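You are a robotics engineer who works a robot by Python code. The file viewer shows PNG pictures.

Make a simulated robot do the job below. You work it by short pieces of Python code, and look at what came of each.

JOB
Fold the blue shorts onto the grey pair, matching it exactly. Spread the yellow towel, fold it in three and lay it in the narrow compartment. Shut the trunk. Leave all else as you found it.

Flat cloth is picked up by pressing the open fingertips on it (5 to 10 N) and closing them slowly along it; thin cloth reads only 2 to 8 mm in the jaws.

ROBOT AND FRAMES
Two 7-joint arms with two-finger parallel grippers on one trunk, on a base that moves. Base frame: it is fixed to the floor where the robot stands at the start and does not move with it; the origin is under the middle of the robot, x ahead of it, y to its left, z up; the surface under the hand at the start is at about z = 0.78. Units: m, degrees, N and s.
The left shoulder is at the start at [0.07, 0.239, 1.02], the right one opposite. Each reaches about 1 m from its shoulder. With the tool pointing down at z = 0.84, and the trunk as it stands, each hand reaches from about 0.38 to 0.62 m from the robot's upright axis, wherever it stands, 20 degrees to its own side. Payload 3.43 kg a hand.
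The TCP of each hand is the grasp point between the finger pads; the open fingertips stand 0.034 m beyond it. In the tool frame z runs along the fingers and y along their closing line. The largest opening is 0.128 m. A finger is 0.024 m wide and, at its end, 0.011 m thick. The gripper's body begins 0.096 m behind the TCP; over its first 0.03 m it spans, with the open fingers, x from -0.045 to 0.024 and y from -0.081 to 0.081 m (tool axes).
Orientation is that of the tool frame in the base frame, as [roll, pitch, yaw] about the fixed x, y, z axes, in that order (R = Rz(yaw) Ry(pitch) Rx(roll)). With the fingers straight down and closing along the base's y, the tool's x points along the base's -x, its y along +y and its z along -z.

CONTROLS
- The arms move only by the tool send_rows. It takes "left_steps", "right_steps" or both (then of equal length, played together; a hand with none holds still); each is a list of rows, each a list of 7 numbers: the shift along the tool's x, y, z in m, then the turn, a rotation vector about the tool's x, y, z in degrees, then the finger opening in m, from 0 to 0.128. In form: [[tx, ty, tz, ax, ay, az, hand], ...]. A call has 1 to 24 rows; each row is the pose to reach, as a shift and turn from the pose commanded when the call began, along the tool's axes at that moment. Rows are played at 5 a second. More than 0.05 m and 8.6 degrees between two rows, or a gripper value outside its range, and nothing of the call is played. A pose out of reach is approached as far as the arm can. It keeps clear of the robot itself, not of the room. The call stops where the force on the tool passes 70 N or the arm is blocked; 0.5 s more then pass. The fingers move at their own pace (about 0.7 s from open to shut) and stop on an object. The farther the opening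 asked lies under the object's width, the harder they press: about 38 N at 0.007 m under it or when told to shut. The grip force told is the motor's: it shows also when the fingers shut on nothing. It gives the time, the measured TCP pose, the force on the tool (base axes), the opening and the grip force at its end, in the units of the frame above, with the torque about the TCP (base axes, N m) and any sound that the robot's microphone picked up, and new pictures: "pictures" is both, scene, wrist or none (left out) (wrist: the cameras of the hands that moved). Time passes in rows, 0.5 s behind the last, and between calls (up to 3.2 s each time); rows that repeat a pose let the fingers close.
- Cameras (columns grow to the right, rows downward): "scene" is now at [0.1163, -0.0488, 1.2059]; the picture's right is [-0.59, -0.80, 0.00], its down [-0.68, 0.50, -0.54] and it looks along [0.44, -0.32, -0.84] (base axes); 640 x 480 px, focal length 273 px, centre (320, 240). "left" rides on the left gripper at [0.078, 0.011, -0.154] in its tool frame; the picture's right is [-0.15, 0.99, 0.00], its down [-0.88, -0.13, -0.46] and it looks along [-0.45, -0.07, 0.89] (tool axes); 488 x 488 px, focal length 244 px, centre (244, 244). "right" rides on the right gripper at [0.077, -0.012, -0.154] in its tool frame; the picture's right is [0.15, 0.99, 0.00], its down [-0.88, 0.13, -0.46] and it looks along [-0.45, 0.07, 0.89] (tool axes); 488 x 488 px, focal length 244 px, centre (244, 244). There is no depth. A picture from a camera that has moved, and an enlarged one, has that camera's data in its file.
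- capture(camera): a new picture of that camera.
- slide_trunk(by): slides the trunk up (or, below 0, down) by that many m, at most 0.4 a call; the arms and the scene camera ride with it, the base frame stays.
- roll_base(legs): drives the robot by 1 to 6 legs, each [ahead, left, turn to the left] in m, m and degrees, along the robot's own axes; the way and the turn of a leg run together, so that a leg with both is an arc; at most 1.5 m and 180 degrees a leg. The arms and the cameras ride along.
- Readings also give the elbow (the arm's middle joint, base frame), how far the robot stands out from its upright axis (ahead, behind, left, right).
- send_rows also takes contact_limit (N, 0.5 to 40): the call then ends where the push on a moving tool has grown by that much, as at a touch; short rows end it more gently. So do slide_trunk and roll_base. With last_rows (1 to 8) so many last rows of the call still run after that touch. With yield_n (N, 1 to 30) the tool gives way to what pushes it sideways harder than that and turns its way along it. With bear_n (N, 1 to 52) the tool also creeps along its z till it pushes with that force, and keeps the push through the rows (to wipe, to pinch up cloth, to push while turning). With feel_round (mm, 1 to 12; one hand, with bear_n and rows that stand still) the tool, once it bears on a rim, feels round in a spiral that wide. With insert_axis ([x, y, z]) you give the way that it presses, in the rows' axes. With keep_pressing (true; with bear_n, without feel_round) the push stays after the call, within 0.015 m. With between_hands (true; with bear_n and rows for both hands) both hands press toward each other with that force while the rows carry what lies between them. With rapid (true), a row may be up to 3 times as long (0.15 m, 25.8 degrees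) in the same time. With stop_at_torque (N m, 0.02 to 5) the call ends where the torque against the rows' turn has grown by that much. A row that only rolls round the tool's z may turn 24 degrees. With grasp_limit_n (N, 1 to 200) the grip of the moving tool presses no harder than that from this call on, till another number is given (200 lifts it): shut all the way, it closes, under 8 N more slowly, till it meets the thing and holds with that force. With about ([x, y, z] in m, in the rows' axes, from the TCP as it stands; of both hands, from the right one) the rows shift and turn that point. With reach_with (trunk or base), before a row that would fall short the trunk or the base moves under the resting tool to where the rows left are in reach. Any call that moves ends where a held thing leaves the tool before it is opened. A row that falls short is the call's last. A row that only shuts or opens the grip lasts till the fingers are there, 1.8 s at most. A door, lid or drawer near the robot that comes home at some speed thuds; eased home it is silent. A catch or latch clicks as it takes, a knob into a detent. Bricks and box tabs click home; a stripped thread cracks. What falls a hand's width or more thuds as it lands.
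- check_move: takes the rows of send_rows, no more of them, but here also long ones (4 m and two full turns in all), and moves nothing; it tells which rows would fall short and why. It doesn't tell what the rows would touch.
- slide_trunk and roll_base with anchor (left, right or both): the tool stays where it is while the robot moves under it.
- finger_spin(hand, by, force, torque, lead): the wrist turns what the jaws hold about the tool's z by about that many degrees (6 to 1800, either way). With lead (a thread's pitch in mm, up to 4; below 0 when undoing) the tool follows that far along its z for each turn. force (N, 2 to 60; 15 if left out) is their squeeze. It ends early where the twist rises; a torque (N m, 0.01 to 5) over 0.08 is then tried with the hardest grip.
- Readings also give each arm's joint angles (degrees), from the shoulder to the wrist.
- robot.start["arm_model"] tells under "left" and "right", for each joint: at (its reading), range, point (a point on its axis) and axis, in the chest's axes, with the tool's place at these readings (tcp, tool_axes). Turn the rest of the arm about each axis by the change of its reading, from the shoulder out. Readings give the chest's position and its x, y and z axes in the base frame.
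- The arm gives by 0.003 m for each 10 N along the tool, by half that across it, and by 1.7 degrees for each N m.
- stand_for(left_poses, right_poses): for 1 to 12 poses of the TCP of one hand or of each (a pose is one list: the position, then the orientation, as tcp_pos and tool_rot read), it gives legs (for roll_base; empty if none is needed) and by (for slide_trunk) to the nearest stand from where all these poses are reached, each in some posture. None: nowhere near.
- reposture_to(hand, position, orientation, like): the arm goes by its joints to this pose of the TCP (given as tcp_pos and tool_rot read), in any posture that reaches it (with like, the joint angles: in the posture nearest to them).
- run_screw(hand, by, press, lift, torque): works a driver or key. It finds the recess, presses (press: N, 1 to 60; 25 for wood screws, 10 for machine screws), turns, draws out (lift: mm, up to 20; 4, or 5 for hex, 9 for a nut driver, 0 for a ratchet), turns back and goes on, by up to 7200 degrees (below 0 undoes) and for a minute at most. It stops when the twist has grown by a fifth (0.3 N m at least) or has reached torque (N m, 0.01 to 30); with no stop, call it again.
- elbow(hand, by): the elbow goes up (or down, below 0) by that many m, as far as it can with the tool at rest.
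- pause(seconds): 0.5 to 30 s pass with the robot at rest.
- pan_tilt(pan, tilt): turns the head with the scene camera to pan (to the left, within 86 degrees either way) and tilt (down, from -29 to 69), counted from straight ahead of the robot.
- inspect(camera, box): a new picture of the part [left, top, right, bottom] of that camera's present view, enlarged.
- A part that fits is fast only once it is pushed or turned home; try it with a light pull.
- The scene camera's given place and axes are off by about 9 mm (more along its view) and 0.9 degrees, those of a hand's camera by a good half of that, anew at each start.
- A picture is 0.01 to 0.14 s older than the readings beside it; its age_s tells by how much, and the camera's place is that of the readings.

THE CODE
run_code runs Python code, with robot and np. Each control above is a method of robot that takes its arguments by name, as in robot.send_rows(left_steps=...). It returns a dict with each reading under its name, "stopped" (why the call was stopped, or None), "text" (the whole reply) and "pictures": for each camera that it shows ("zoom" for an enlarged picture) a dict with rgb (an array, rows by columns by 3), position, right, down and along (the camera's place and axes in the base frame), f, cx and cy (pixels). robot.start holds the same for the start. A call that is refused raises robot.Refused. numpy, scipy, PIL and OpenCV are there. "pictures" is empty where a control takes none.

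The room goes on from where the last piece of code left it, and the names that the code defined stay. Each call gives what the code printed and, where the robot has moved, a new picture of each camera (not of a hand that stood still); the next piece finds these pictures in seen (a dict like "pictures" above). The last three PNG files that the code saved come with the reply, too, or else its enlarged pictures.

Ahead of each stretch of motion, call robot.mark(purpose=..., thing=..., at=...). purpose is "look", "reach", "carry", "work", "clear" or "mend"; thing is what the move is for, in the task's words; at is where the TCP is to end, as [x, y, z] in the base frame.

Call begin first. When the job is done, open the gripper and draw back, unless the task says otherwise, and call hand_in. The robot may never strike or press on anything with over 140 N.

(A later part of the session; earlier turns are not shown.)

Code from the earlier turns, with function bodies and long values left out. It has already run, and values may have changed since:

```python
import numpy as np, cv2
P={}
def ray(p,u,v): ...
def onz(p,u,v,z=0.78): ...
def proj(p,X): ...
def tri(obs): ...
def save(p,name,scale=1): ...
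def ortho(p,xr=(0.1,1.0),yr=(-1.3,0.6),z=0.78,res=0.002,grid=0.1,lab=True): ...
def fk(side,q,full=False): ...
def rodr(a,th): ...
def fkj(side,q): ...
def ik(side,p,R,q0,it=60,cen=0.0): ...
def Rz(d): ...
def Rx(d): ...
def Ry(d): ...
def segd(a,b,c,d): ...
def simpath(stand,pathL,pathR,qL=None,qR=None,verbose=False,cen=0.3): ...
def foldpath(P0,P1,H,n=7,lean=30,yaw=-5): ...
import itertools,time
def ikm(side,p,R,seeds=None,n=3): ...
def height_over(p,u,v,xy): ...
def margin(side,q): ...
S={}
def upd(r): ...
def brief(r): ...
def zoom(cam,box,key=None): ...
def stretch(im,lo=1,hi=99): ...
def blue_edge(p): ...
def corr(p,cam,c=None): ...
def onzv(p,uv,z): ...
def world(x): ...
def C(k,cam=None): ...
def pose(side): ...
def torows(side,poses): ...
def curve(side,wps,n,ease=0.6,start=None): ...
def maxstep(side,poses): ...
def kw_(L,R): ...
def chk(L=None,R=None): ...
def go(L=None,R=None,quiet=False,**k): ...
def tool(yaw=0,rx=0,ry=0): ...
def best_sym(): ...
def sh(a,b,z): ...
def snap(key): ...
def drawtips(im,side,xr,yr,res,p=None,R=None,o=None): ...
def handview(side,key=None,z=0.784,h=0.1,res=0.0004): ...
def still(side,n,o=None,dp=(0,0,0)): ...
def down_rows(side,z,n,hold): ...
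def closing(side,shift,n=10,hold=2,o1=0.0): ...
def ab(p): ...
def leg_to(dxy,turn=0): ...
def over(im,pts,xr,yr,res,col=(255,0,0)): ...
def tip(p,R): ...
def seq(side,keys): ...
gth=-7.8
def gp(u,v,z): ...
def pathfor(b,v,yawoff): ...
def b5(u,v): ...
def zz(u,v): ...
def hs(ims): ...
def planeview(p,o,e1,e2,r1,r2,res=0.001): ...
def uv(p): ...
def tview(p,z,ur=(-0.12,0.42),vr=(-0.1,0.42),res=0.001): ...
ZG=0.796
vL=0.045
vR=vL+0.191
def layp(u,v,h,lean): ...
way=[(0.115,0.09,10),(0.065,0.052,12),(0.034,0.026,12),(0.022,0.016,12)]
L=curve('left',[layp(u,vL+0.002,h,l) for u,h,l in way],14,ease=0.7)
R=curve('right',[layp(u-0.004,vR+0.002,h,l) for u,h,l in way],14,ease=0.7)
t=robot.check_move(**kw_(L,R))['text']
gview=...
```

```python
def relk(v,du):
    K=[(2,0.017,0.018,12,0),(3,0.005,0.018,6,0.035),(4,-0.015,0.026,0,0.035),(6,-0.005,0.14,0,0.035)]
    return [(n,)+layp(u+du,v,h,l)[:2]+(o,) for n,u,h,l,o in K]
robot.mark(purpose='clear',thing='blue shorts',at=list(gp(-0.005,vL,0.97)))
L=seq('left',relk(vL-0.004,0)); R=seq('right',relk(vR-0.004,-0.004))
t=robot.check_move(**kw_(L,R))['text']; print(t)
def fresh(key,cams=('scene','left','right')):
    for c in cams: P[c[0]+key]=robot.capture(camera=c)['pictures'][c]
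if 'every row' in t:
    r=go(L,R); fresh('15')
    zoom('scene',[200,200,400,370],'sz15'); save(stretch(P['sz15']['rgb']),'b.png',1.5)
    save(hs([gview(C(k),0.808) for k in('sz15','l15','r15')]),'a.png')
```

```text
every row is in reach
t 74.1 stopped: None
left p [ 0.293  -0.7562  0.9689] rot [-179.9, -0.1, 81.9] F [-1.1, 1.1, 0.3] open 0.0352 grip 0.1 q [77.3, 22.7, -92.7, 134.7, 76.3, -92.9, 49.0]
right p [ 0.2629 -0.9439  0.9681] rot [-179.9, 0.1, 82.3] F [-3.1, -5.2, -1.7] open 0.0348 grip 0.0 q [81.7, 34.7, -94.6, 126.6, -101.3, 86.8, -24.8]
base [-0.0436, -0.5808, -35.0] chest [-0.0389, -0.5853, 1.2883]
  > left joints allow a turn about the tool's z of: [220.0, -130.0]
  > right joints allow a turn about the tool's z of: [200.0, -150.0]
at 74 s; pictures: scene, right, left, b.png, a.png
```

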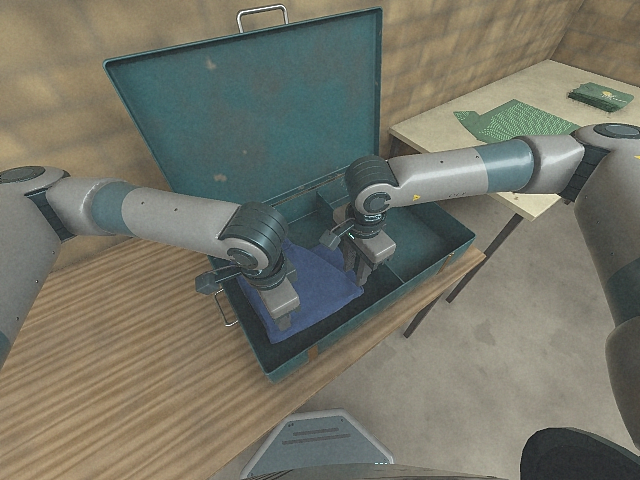

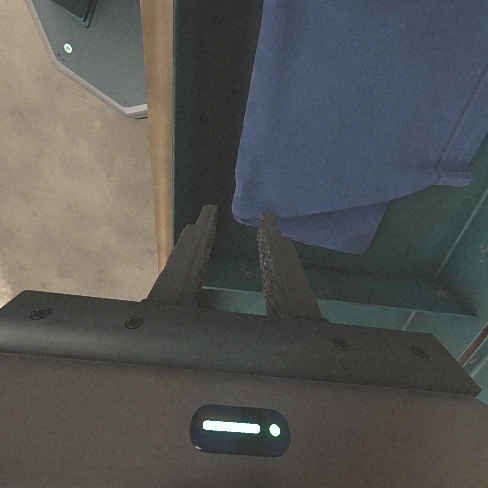

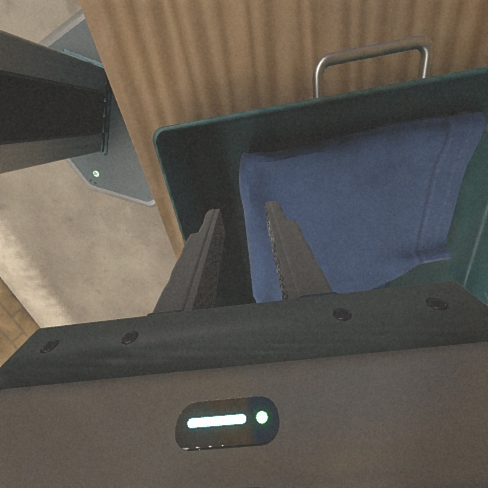

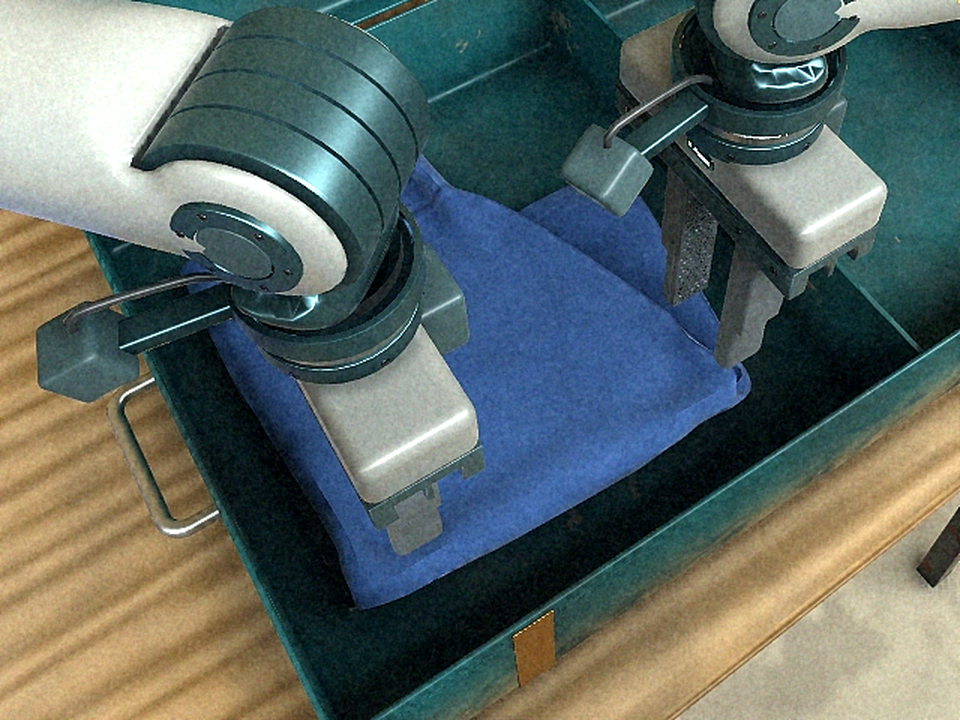

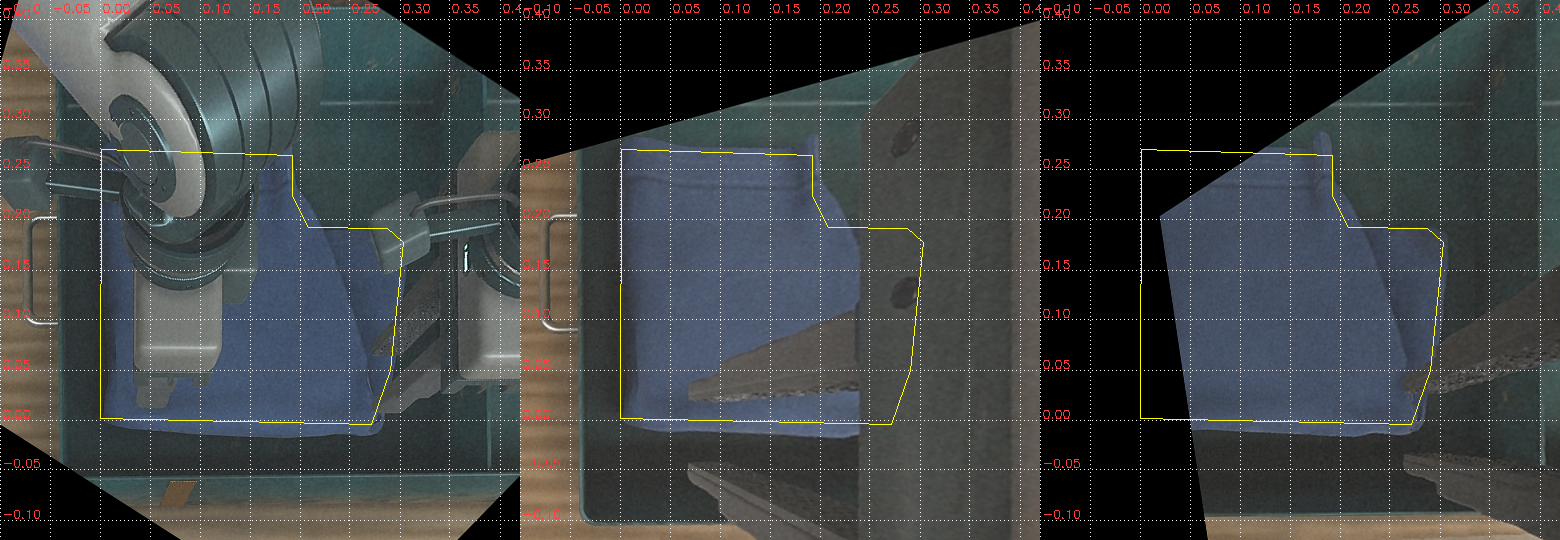

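```python
zoom('right',[400,130,488,218],'rz15'); zoom('left',[390,205,478,293],'lz15'); zoom('right',[200,150,400,290],'rz15b')
save(stretch(hs([P['lz15']['rgb'],P['rz15']['rgb']])),'a.png',1.5); save(stretch(P['rz15b']['rgb']),'b.png',1.8)
X,e=tri([(C('sz14'),413/1.5,146/1.5),(C('r15'),472,178),(C('l15'),452,260)]); print(X,uv(X),e)
```

```text
[ 0.5374 -0.9275  0.8382] [0.2599 0.1779] [array([-1.3,  1.8]), array([1.3, 1.9]), array([-0.9,  0.2])]
at 74 s; pictures: a.png, b.png
```

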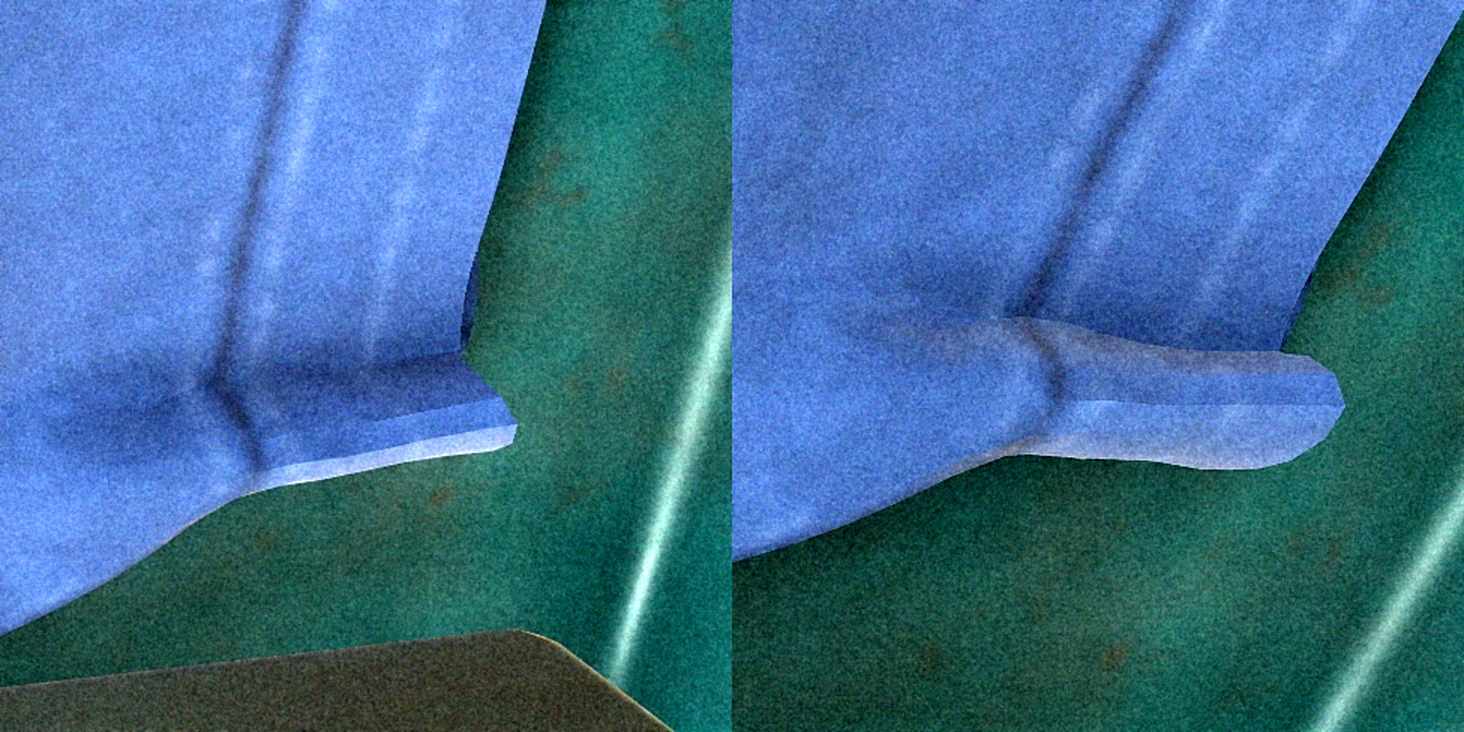

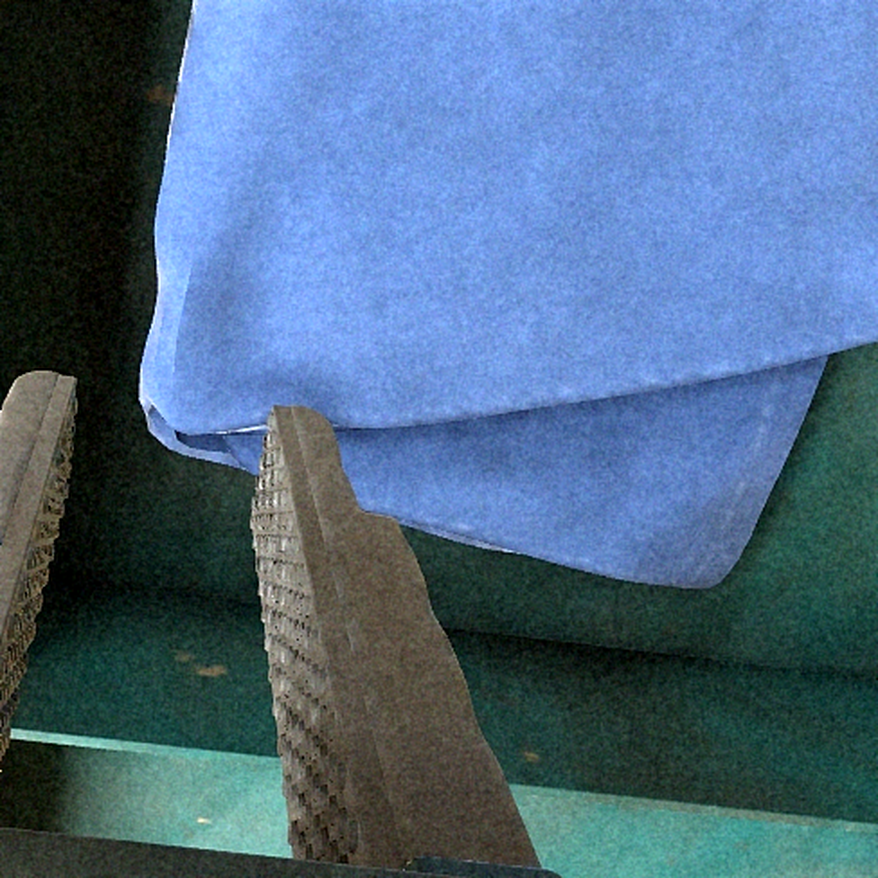

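```python
TPg=Rz(gth)@tool(-90)
robot.mark(purpose='work',thing='blue shorts',at=list(gp(0.243,0.183,0.845)))
R=curve('right',[(tip(gp(0.15,0.185,0.90),TPg),TPg,0.012),(tip(gp(0.24,0.168,0.85),TPg),TPg,0.012)],13,ease=0.6)
L=curve('left',[(np.array([0.34,-0.62,1.02]),tool(-70),0.06),(np.array([0.42,-0.50,1.06]),tool(-45),0.08)],13,ease=0.6)
t=robot.check_move(**kw_(L,R))['text']; print(t, maxstep('left',L))
if 'every row' in t:
    r=go(L,R,quiet=True)
    R=seq('right',[(3,tip(gp(0.243,0.176,0.83),TPg),TPg,0.012),(5,tip(gp(0.243,0.188,0.803),TPg),TPg,0.012)])
    r=go(None,R,contact_limit=5)
    zoom('right',[130,130,350,350],'rz16')
```

```text
left hand would fall short: row 5, 6, 7, 8, 9, 10, 11, 12, 13 (row 5: joint 4 at its end (1 is at the shoulder); short by 0.027 m and 5.0 degrees; the last pose is in reach with the trunk moved by -0.15 m; with reach_with the robot looks for a place from which the rows are in reach) (np.float64(0.03052196288993771), np.float64(5.510149167442179))
at 74 s; pictures: scene
```

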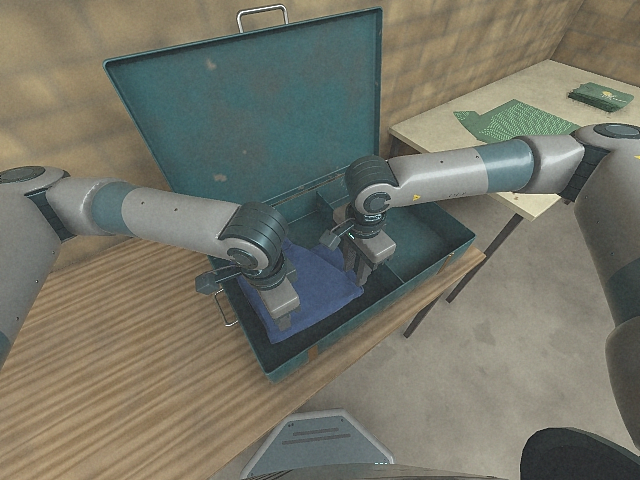

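```python
R=curve('right',[(tip(gp(0.15,0.185,0.90),TPg),TPg,0.012),(tip(gp(0.24,0.168,0.85),TPg),TPg,0.012)],13,ease=0.6)
L=curve('left',[(np.array([0.42,-0.68,1.01]),tool(-70),0.06),(np.array([0.53,-0.57,1.04]),tool(-45),0.08)],13,ease=0.6)
t=robot.check_move(**kw_(L,R))['text']; print(t, maxstep('left',L))
if 'every row' in t:
    r=go(L,R,quiet=True)
    R=seq('right',[(3,tip(gp(0.243,0.176,0.83),TPg),TPg,0.012),(5,tip(gp(0.243,0.188,0.803),TPg),TPg,0.012)])
    r=go(None,R,contact_limit=5)
    save(stretch(zoom('right',[130,130,350,350],'rz16')['rgb']),'a.png',1.5)
```

```text
every row is in reach (np.float64(0.03149566491841264), np.float64(5.615812114432647))
t 80.9 stopped: stopped in row 8 (right hand): the force on the tool changed by as much as was asked; the commanded pose now lies on the row's line, as far along as the tool got
left p [ 0.5291 -0.5688  1.0404] rot [179.9, 0.0, 135.1] F [0.2, 0.0, -0.1] open 0.0803 grip 0.0 q [84.1, 66.5, -84.3, 128.9, 88.0, -91.8, 52.5]
right p [ 0.5197 -0.9333  0.843 ] rot [-179.9, 0.3, 82.0] F [0.1, -0.7, 2.4] open 0.0122 grip 0.0 q [74.2, 4.6, -96.7, 65.5, -101.8, 76.5, -53.8]
base [-0.0436, -0.5809, -35.0] chest [-0.0373, -0.583, 1.2875]
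  > right joints allow a turn about the tool's z of: [230.0, -110.0]
  > stopped in row 8 (right hand): the force on the tool changed by as much as was asked; the commanded pose now lies on the row's line, as far along as the tool got
at 81 s; pictures: scene, right, left, a.png
```

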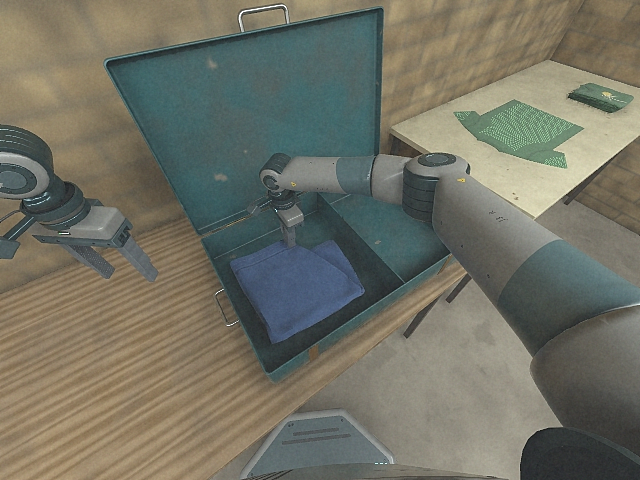

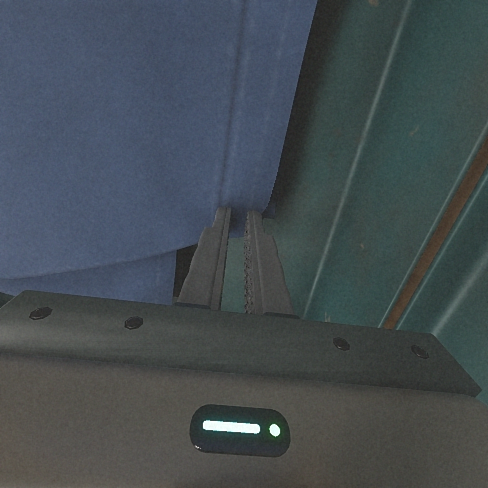

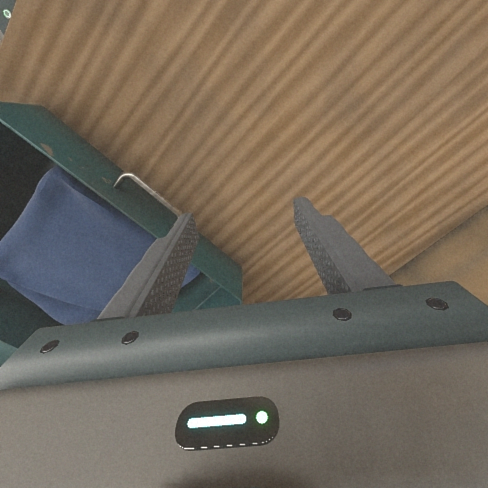

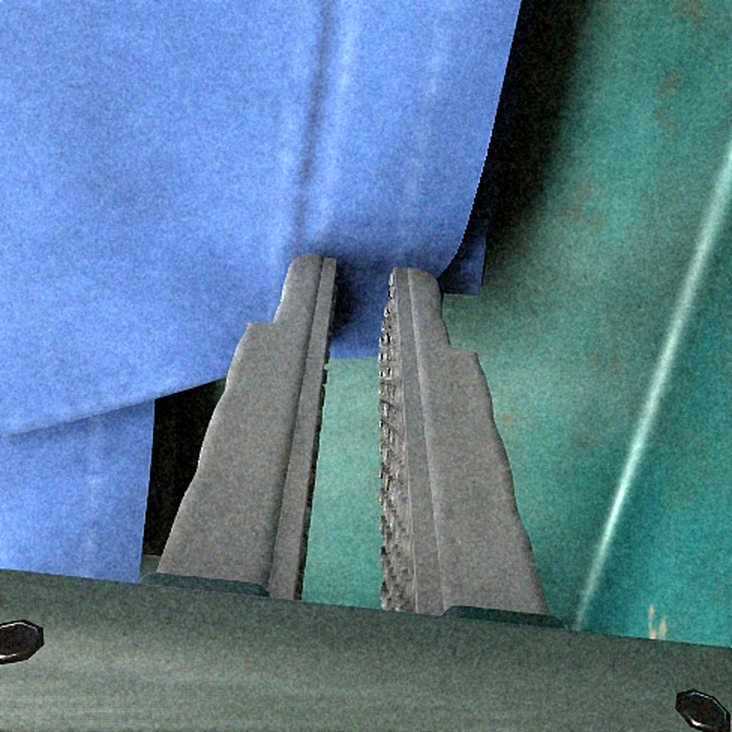

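```python
p,_=pose('right')
robot.mark(purpose='clear',thing='blue shorts',at=[0.27,-1.03,1.05])
R=curve('right',[(p+np.array([-0.003,0,0.06]),TPg,0.02),(np.array([0.42,-0.97,1.01]),tool(-70),0.05),(np.array([0.27,-1.03,1.05]),tool(-40),0.08)],14,ease=0.6)
t=robot.check_move(**kw_(None,R))['text']; print(t, maxstep('right',R))
if 'every row' in t:
    r=go(None,R); fresh('17')
    zoom('scene',[200,200,400,370],'sz17'); save(stretch(P['sz17']['rgb']),'b.png',1.5)
    save(hs([gview(C(k),0.808) for k in('sz17','l17','r17')]),'a.png')
```

```text
every row is in reach (np.float64(0.03795773429832702), np.float64(6.505262073343883))
t 84.4 stopped: None
left p [ 0.5289 -0.5691  1.0407] rot [179.8, 0.0, 135.2] F [-0.2, 0.3, 0.3] open 0.0803 grip 0.1 q [84.0, 66.5, -84.3, 128.8, 88.0, -91.7, 52.3]
right p [ 0.2684 -1.0305  1.0478] rot [179.8, 0.2, 139.9] F [4.4, 5.2, 1.3] open 0.0803 grip 0.0 q [89.6, 43.7, -89.8, 121.2, -90.7, 89.7, -97.5]
base [-0.0436, -0.5809, -35.0] chest [-0.0385, -0.5839, 1.2875]
  > right joints allow a turn about the tool's z of: [270.0, -70.0]
at 84 s; pictures: scene, right, b.png, a.png
```

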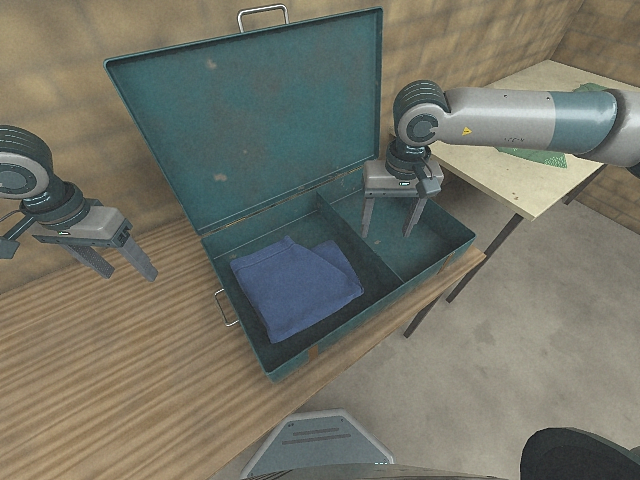

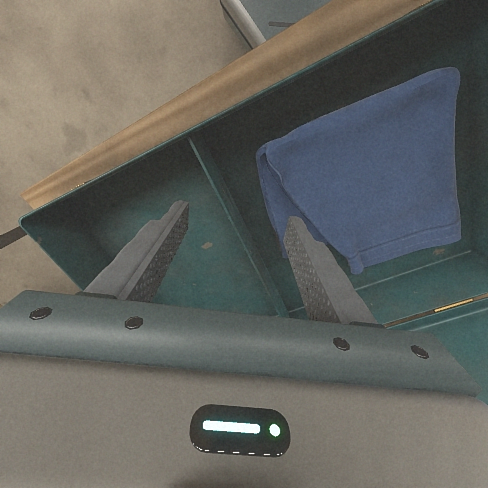

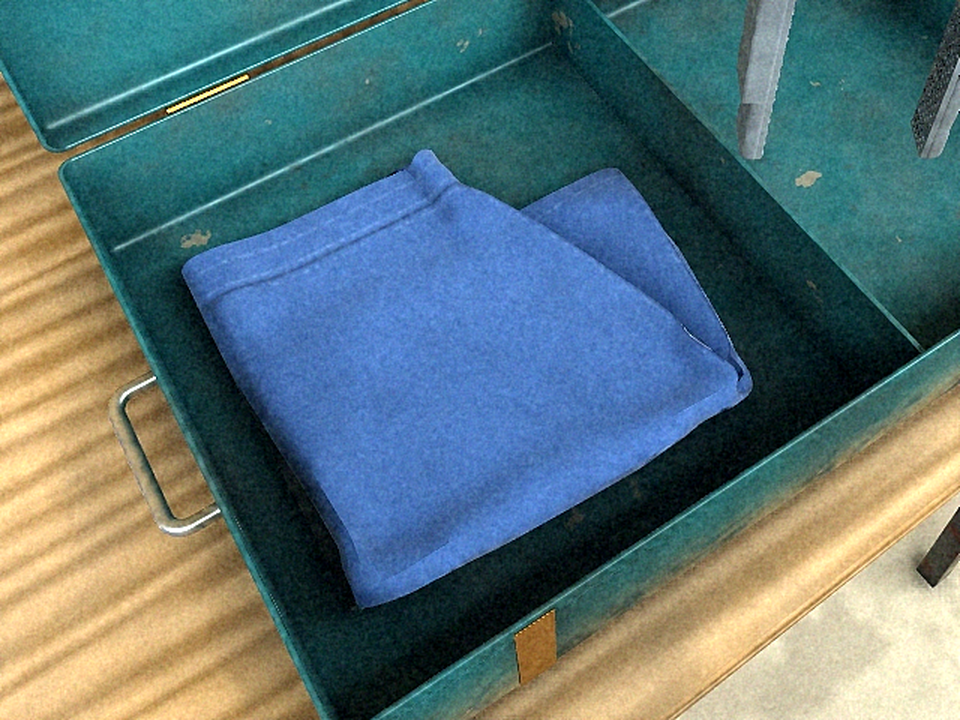

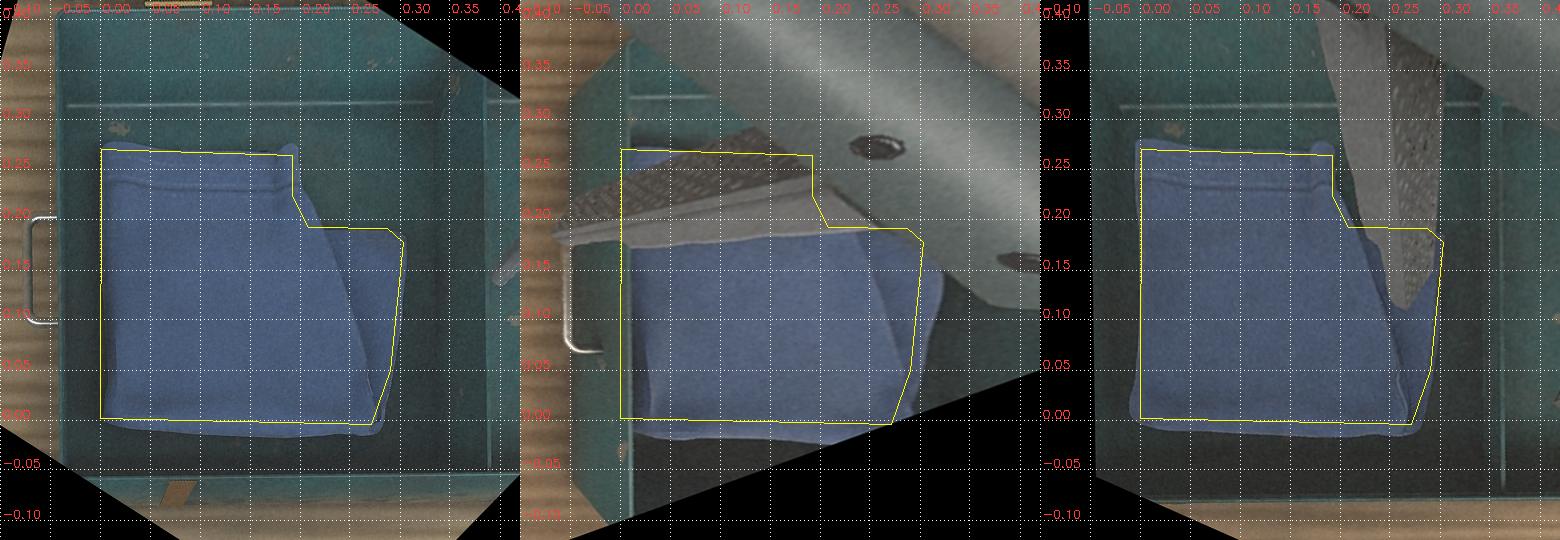

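```python
s2=C('s2')
for zt in(0.78,0.9):
    a=onz(s2,190,127,zt); b=onz(s2,2,275,zt); c=onz(s2,107,175,zt); print(zt,'side table edge',a,b,'box foot',c,'box top',height_over(s2,58,102,c))
print('table left end',onz(C('s5'),14,300,0.78),onz(C('s5'),14,430,0.78))
print('left elbow',S['left_elbow'])
```

```text
0.78 side table edge [0.983  0.6108 0.78  ] [0.3453 0.6797 0.78  ] box foot [0.6811 0.7035 0.78  ] box top [0.6837 0.7015 0.9741]
0.9 side table edge [0.7567 0.447  0.9   ] [0.2921 0.4971 0.9   ] box foot [0.5367 0.5145 0.9   ] box top [0.5387 0.5131 1.0414]
table left end [0.9226 0.3468 0.78  ] [0.5615 0.3826 0.78  ]
left elbow [0.534, -0.23, 1.27]
at 84 s; pictures: none, as the robot has not moved
```

```python
def arc_to(x,y,hd):
    x0,y0,h0=S['robot x, y, heading']; t=hd-h0; k=np.sinc(np.radians(t/2)/np.pi)
    v=Rz(h0+t/2).T@np.array([x-x0,y-y0,0])/k; return [float(v[0]),float(v[1]),float(t)]
robot.mark(purpose='reach',thing='yellow towel',at=[0.6,0.18,0.85])
r=robot.roll_base(legs=[arc_to(-0.05,-0.02,-4.5)]); brief(r)
r=robot.pan_tilt(pan=10,tilt=55); upd(r); fresh('18')
zoom('scene',[160,130,400,310],'sz18'); save(P['sz18'],'a.png',1.6)
```

```text
t 88.0 stopped: None
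left p [0.4394 0.2793 1.0407] rot [179.9, 0.0, 165.5] F [0.1, 0.5, 0.2] open 0.0803 grip 0.0 q [84.1, 66.6, -84.3, 128.8, 88.0, -91.7, 52.3]
right p [ 0.448  -0.2507  1.0484] rot [179.9, 0.2, 170.2] F [0.7, 6.0, 1.6] open 0.0803 grip 0.1 q [89.6, 43.7, -89.8, 121.2, -90.6, 89.8, -97.4]
base [-0.0493, -0.0233, -4.8] chest [-0.0426, -0.0201, 1.2875]
at 89 s; pictures: scene, right, left, a.png
```

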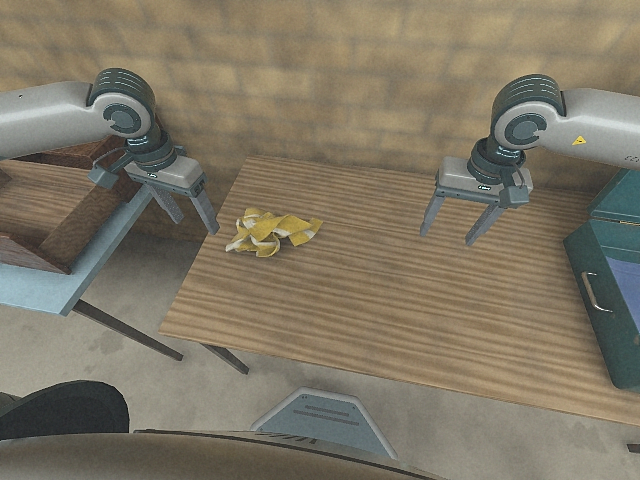

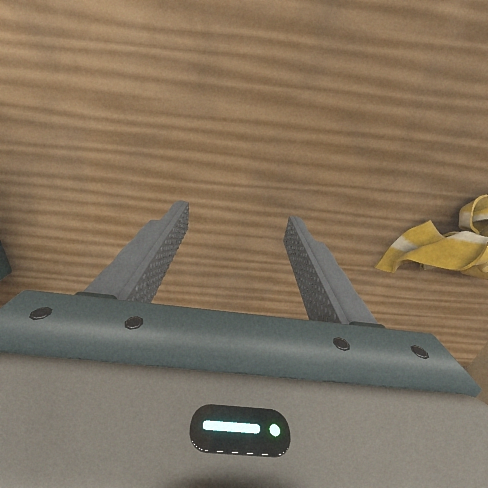

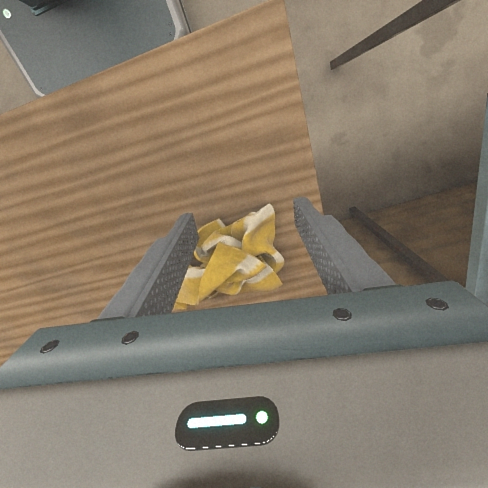

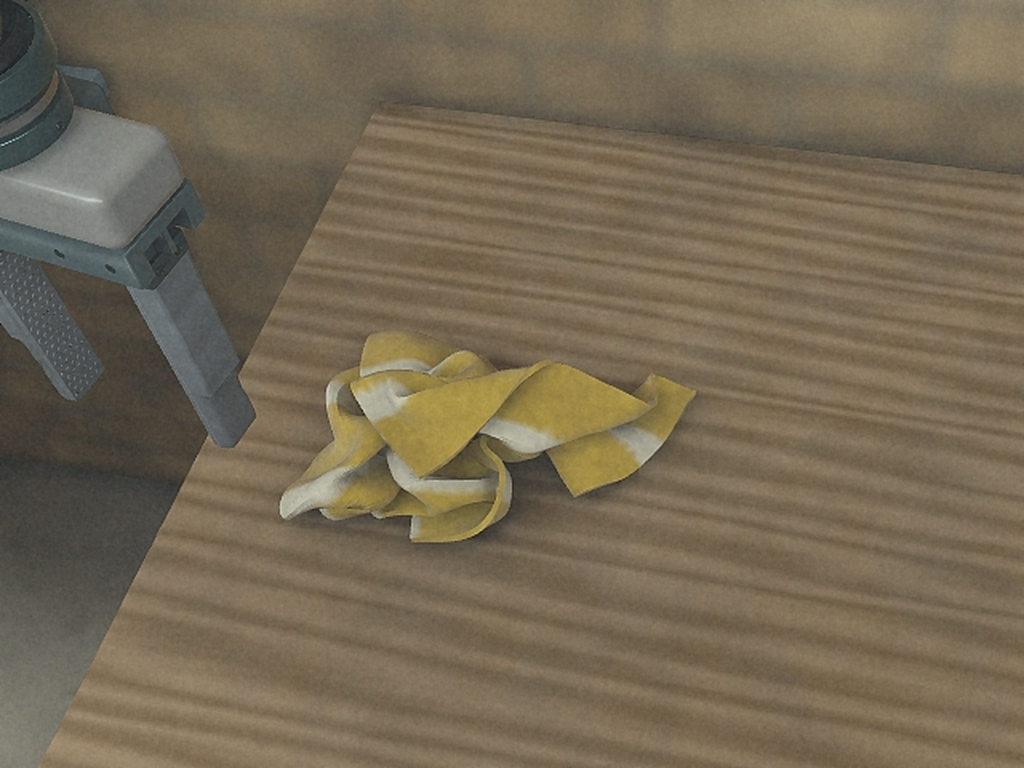

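```python
zoom('scene',[218,192,330,276],'sz18b'); save(P['sz18b'],'a.png',1.8)
zoom('left',[165,195,295,325],'lz18'); save(P['lz18'],'b.png',2)
zoom('right',[368,180,488,300],'rz18'); save(P['rz18'],'c.png',1.8)
```

```text
at 89 s; pictures: a.png, b.png, c.png
```

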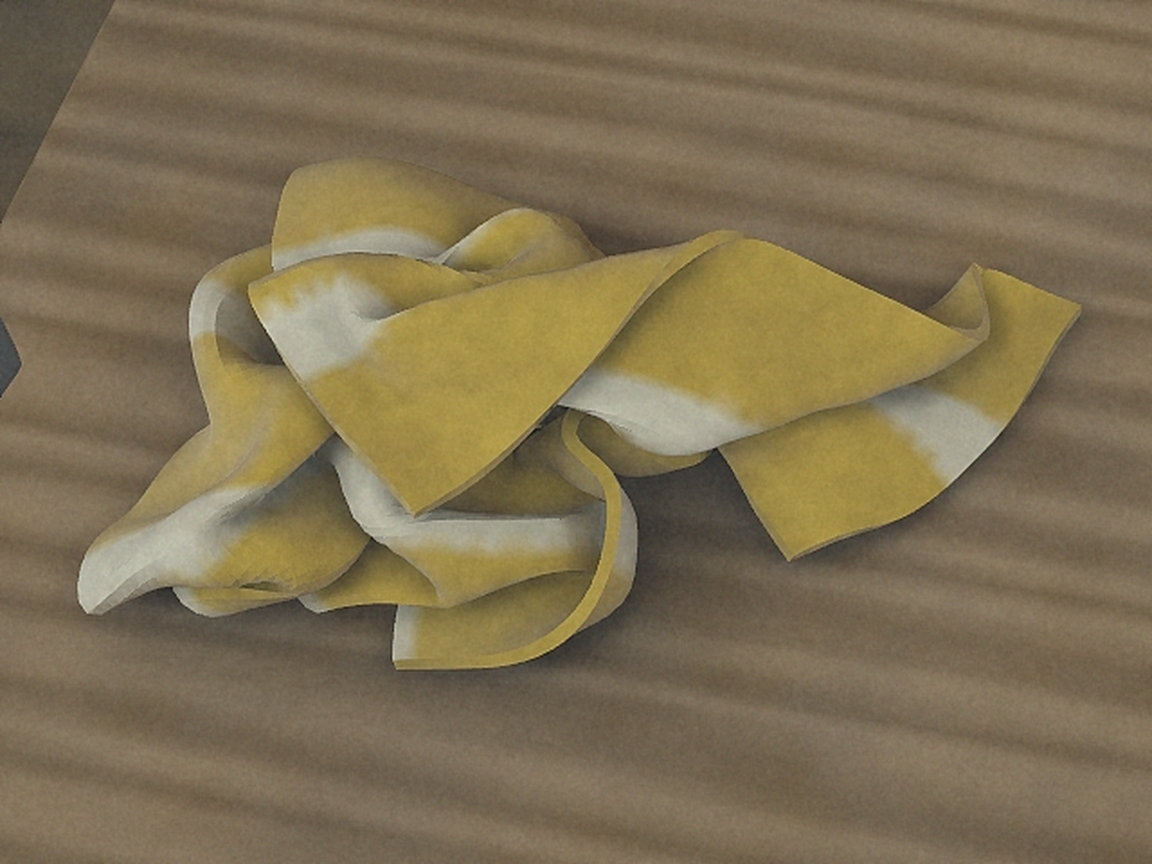

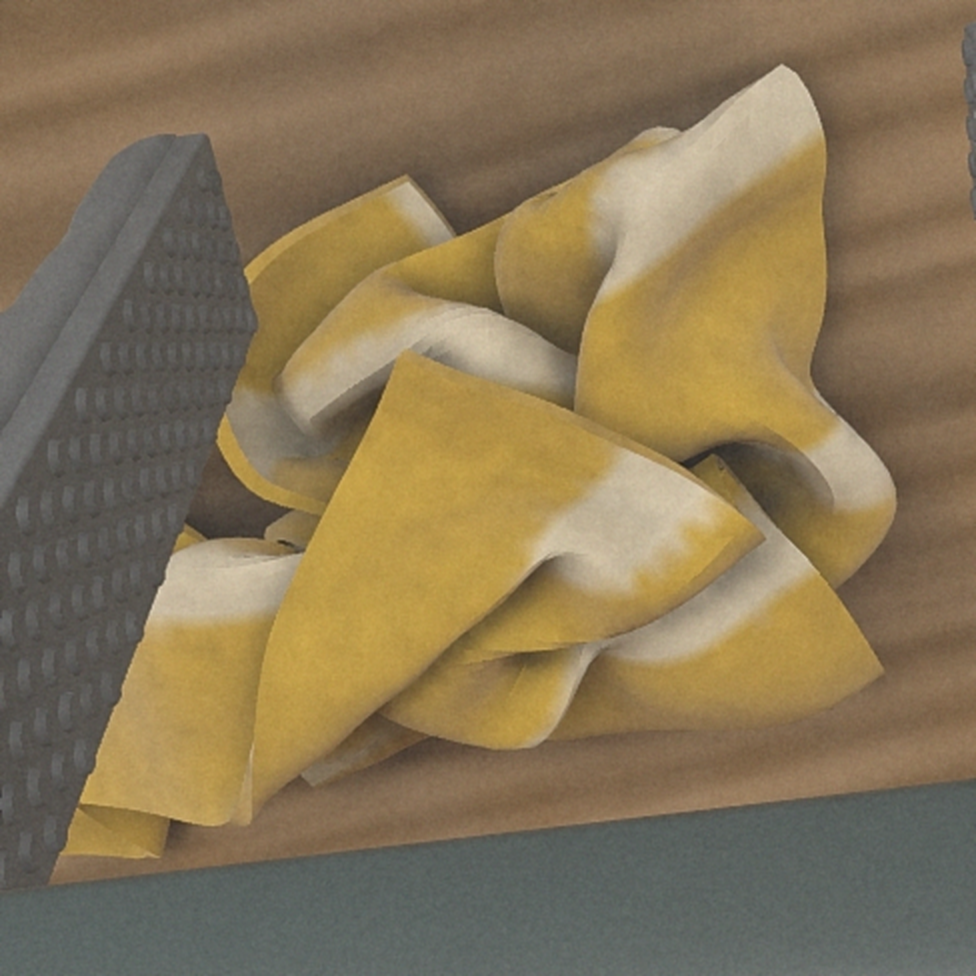

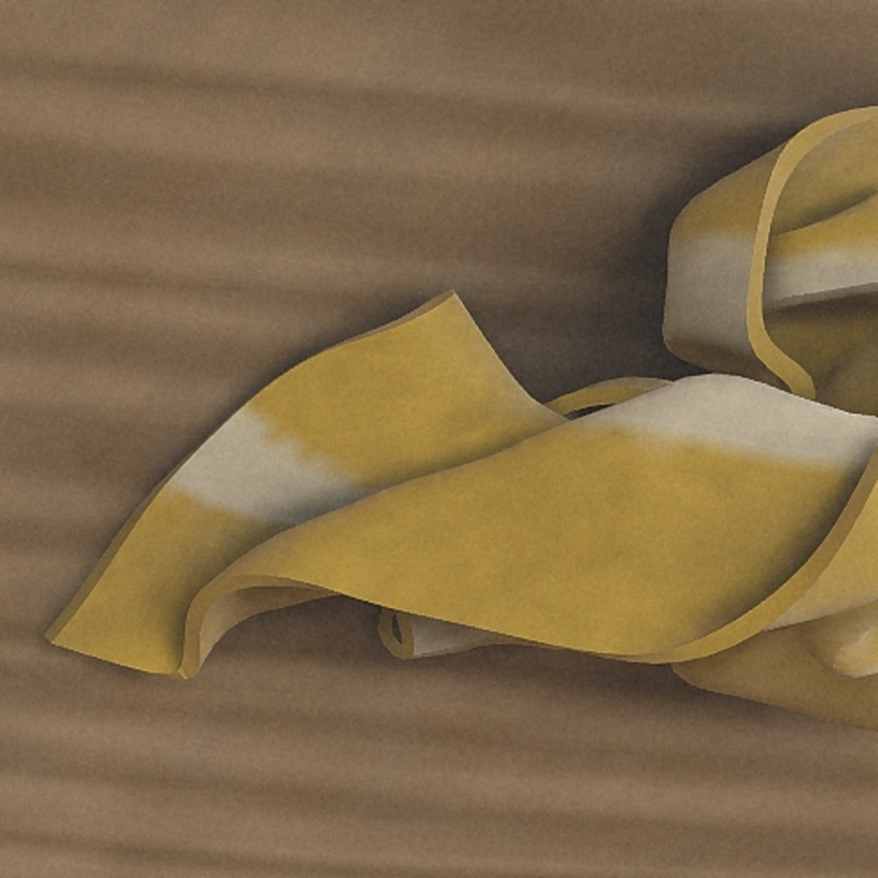

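```python
sa,la,ra=C('sz18b'),C('lz18'),C('rz18'); tz=C('tz0','scene')
def a_(u,v): return (sa,u/1.8,v/1.8)
def l_(u,v): return (la,u/2,v/2)
def r_(u,v): return (ra,u/1.8,v/1.8)
T={}
for nm,obs in dict(A=[a_(415,514),l_(404,350),(tz,186,249)],Aleft=[a_(249,287),l_(764,540)],Astripe=[a_(304,380),l_(622,449),(tz,149,175)],
    fold1=[a_(728,232),l_(240,824),r_(672,660),(tz,352,115)],bend=[a_(986,335),r_(225,578)],kink=[a_(975,264),r_(185,678),(tz,494,166)],
    B=[a_(1080,306),r_(47,639),(tz,546,188)],Bstripe1=[a_(1004,430),r_(167,485),(tz,505,243)],Bstripe2=[a_(948,484),r_(246,407),(tz,473,267)],Bfold=[a_(790,560),r_(454,291),(tz,386,298)],
    near=[a_(395,668),l_(408,176),(tz,168,338)],white=[a_(92,612),l_(782,66)],far=[a_(290,175),l_(884,672)]).items():
    X,e=tri(obs); T[nm]=X; print(nm,X,np.abs(e).max())
ch=['A','fold1','bend','kink','B']; print([round(np.linalg.norm(T[a]-T[b]),3) for a,b in zip(ch,ch[1:])])
save(hs([ortho(g,(0.42,0.78),(-0.02,0.40),z=0.81,res=0.0006,grid=0.05) for g in(sa,la)]),'a.png')
```

```text
A [0.5242 0.1973 0.8272] 2.3
Aleft [0.5905 0.2576 0.8432] 3.5
Astripe [0.5637 0.2336 0.8358] 9.0
fold1 [0.6071 0.1197 0.8602] 9.7
bend [0.6145 0.0453 0.8099] 1.1
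kink [0.6543 0.0526 0.7952] 1.4
B [0.6484 0.0192 0.7854] 1.6
Bstripe1 [0.5981 0.0384 0.7864] 1.6
Bstripe2 [0.576  0.0535 0.7865] 0.8
Bfold [0.5448 0.097  0.7866] 1.0
near [0.4992 0.2061 0.7843] 0.6
white [0.5087 0.2982 0.7858] 1.1
far [0.6558 0.2677 0.8173] 3.1
[np.float64(0.118), np.float64(0.09), np.float64(0.043), np.float64(0.035)]
at 89 s; pictures: a.png
```

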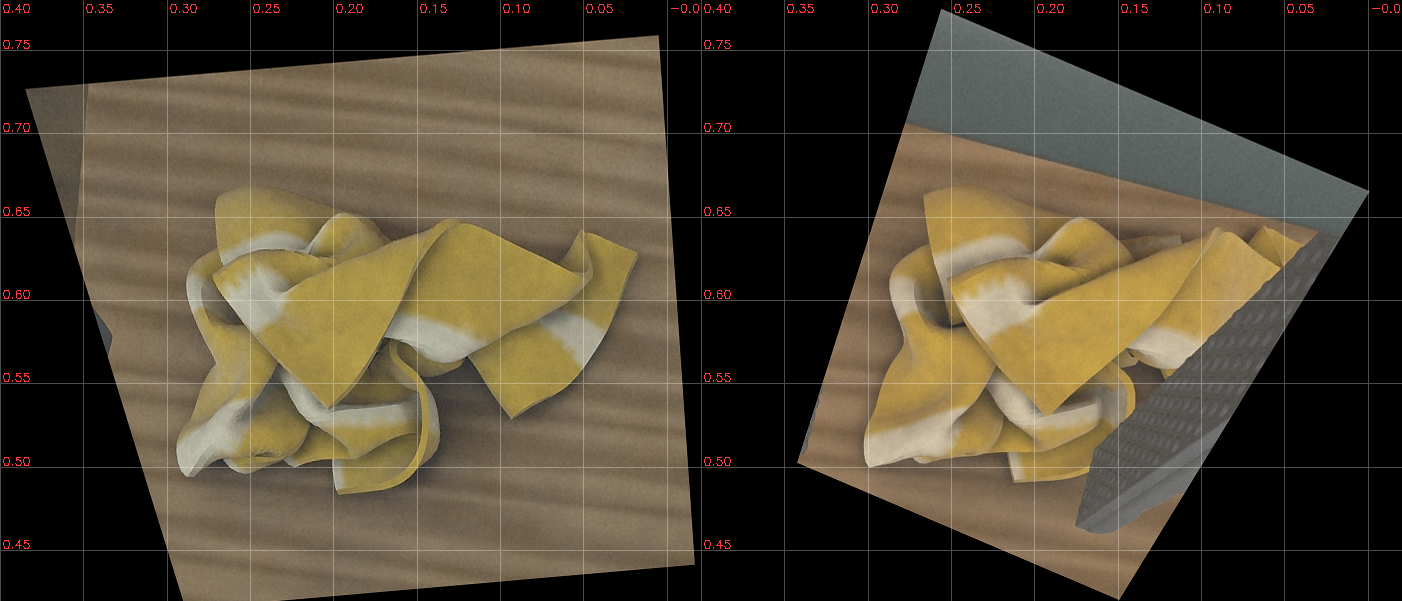

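```python
def sweep(pics,xr,yr,zs,res=0.001,win=9):
    cost=[]
    for z in zs:
        Fs=[]
        for p in pics:
            im=ortho(p,xr,yr,z=z,res=res,grid=0).astype(np.float32); s=im.sum(-1)+1
            f=np.dstack([np.log(s+20),4*(im[...,0]-im[...,2])/s]); f=cv2.GaussianBlur(f,(0,0),0.8); f=f-cv2.GaussianBlur(f,(0,0),win/2); Fs.append(f)
        c=0;n=0
        for a,b in itertools.combinations(Fs,2):
            bl=lambda x:cv2.GaussianBlur(x.sum(-1),(0,0),win/2); c=c+bl(a*b)/np.sqrt((bl(a*a)+1e-4)*(bl(b*b)+1e-4)); n+=1
        cost.append(c/n)
    cost=np.array(cost); return np.array(zs)[cost.argmax(0)],cost.max(0),cost
xr,yr=(0.47,0.68),(0.0,0.32); zs=np.arange(0.78,0.875,0.002)
Zm,Cm,cost=sweep([sa,la,tz],xr,yr,zs)
vis=cv2.applyColorMap(((Zm-0.78)/0.095*255).astype(np.uint8),cv2.COLORMAP_JET)[...,::-1].copy(); vis[Cm<0.6]=0
true=np.zeros(vis.shape,np.uint8)
for z in zs:
    k=(Zm==z); true[k]=ortho(la,xr,yr,z=z,res=0.001,grid=0)[k]
save(hs([vis,true]),'a.png',2.5)
for x in np.arange(0.57,0.495,-0.01):
    print('%.2f'%x,' '.join(('%3d'%round((Zm[int((xr[1]-x)*1000),int((yr[1]-y)*1000)]-0.78)*1000) if Cm[int((xr[1]-x)*1000),int((yr[1]-y)*1000)]>0.55 else '  .') for y in np.arange(0.26,0.125,-0.01)))
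print('    ',' '.join('%3d'%round(y*100) for y in np.arange(0.26,0.125,-0.01)))
for nm,obs in dict(ridge_end=[a_(603,520),l_(305,425)],loop=[a_(612,490),r_(758,300)],loop2=[a_(570,420),r_(803,385)],looptop=[a_(597,590),l_(250,275),r_(800,135)]).items():
    X,e=tri(obs); print(nm,X,np.abs(e).max())
```

```text
0.57   .   .   .  56   .  78  78  80  82   .  70  78  64  64
0.56   .   .   .  58  58   .  76   .   .  64  68  70  68  66
0.55   .  46  46  46  46  44  38  48  54  58   .  38  72  70
0.54   .  46  46  32  32  44  46  48  32  30  22  36  36   .
0.53   .   .  46  32  34  44  46  46  34  30  26   .   .   .
0.52   .   .  40  24  10  14  48  36  18  20   .   .   4   .
0.51   8  40  42   6   8   4   6   6  18  10   .   6   .   .
0.50   6   2   2   2   4   6   6   6   8  10  12  12   .   .
      26  25  24  23  22  21  20  19  18  17  16  15  14  13
ridge_end [0.5492 0.1538 0.7908] 3.1
loop [0.5385 0.1441 0.8202] 6.6
loop2 [0.5591 0.1596 0.8242] 6.8
looptop [0.5089 0.1559 0.798 ] 20.0
at 89 s; pictures: a.png
```

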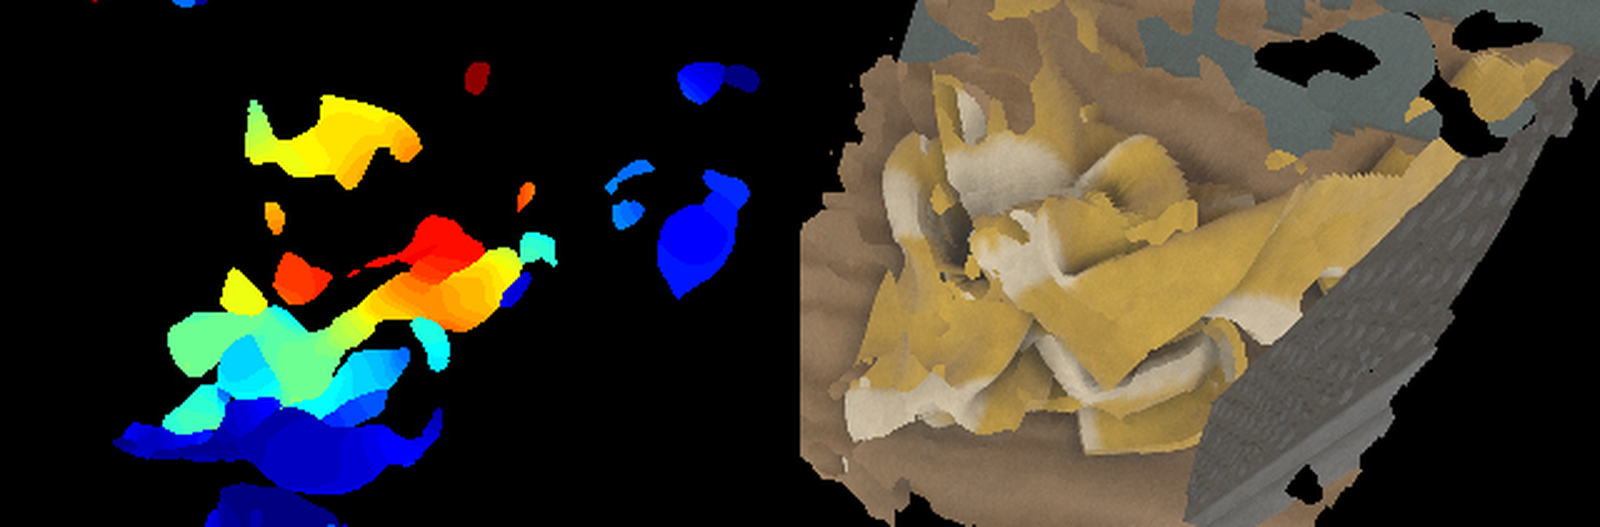

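```python
RA=Rz(30)@Ry(-65)@Rz(0)@tool(-90)
RA=RA@Rz(-12)
print('axes x,y,z',RA.T)
up_=RA[:,1]*np.sign(RA[2,1]); fA=RA[:,2]
def tcp_lower(ptip,o): return np.array(ptip)+up_*o/2-0.034*fA
hA=np.array([np.cos(np.radians(30)),np.sin(np.radians(30)),0]); Pe=np.array([0.541,0.1845,0])
pre=tcp_lower(Pe-0.035*hA+[0,0,0.838],0.055); fin=tcp_lower(Pe+0.026*hA+[0,0,0.816],0.055); print(pre,fin)
st=(-0.0493,-0.0233,-4.8,1.2875)
simpath(st,[(pre+[0,0.03,0.1],Rz(15)@Ry(-35)@tool(-60)),(pre,RA),(fin,RA)],None,S['left_joint angles'],verbose=True)
L=curve('left',[(np.array([0.44,0.20,0.97]),Rz(15)@Ry(-35)@tool(-60),0.06),(pre,RA,0.055)],20,ease=0.4)
R=curve('right',[(np.array([0.62,-0.10,0.95]),tool(-90),0.06)],20,ease=0.6)
chk(L,R)
```

```text
axes x,y,z [[-0.5652  0.8032 -0.1884]
 [ 0.254   0.3867  0.8865]
 [ 0.7849  0.4532 -0.4226]]
[0.491  0.1622 0.8767] [0.5438 0.1927 0.8547]
0 left [  79.   50. -101.  138.   38.  -95.   50.] 0.0001 elbow [0.36 0.49 1.22]
1 left [  83.   12. -145.  121.   31. -113.   89.] 0.0004 elbow [0.46 0.24 1.21]
2 left [  61.   33. -111.  114.   -1. -112.   49.] 0.0003 elbow [0.37 0.39 1.09]
left max step [0.015 4.838]
right max step [0.017 5.368]
left hand would fall short: row 10, 11, 12, 13 (row 10: joint 4 at its end (1 is at the shoulder); short by 0.011 m and 5.0 degrees; another posture of the arm reaches the last pose; with reach_with the robot looks for a place from which the rows are in reach)
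at 89 s; pictures: scene
```

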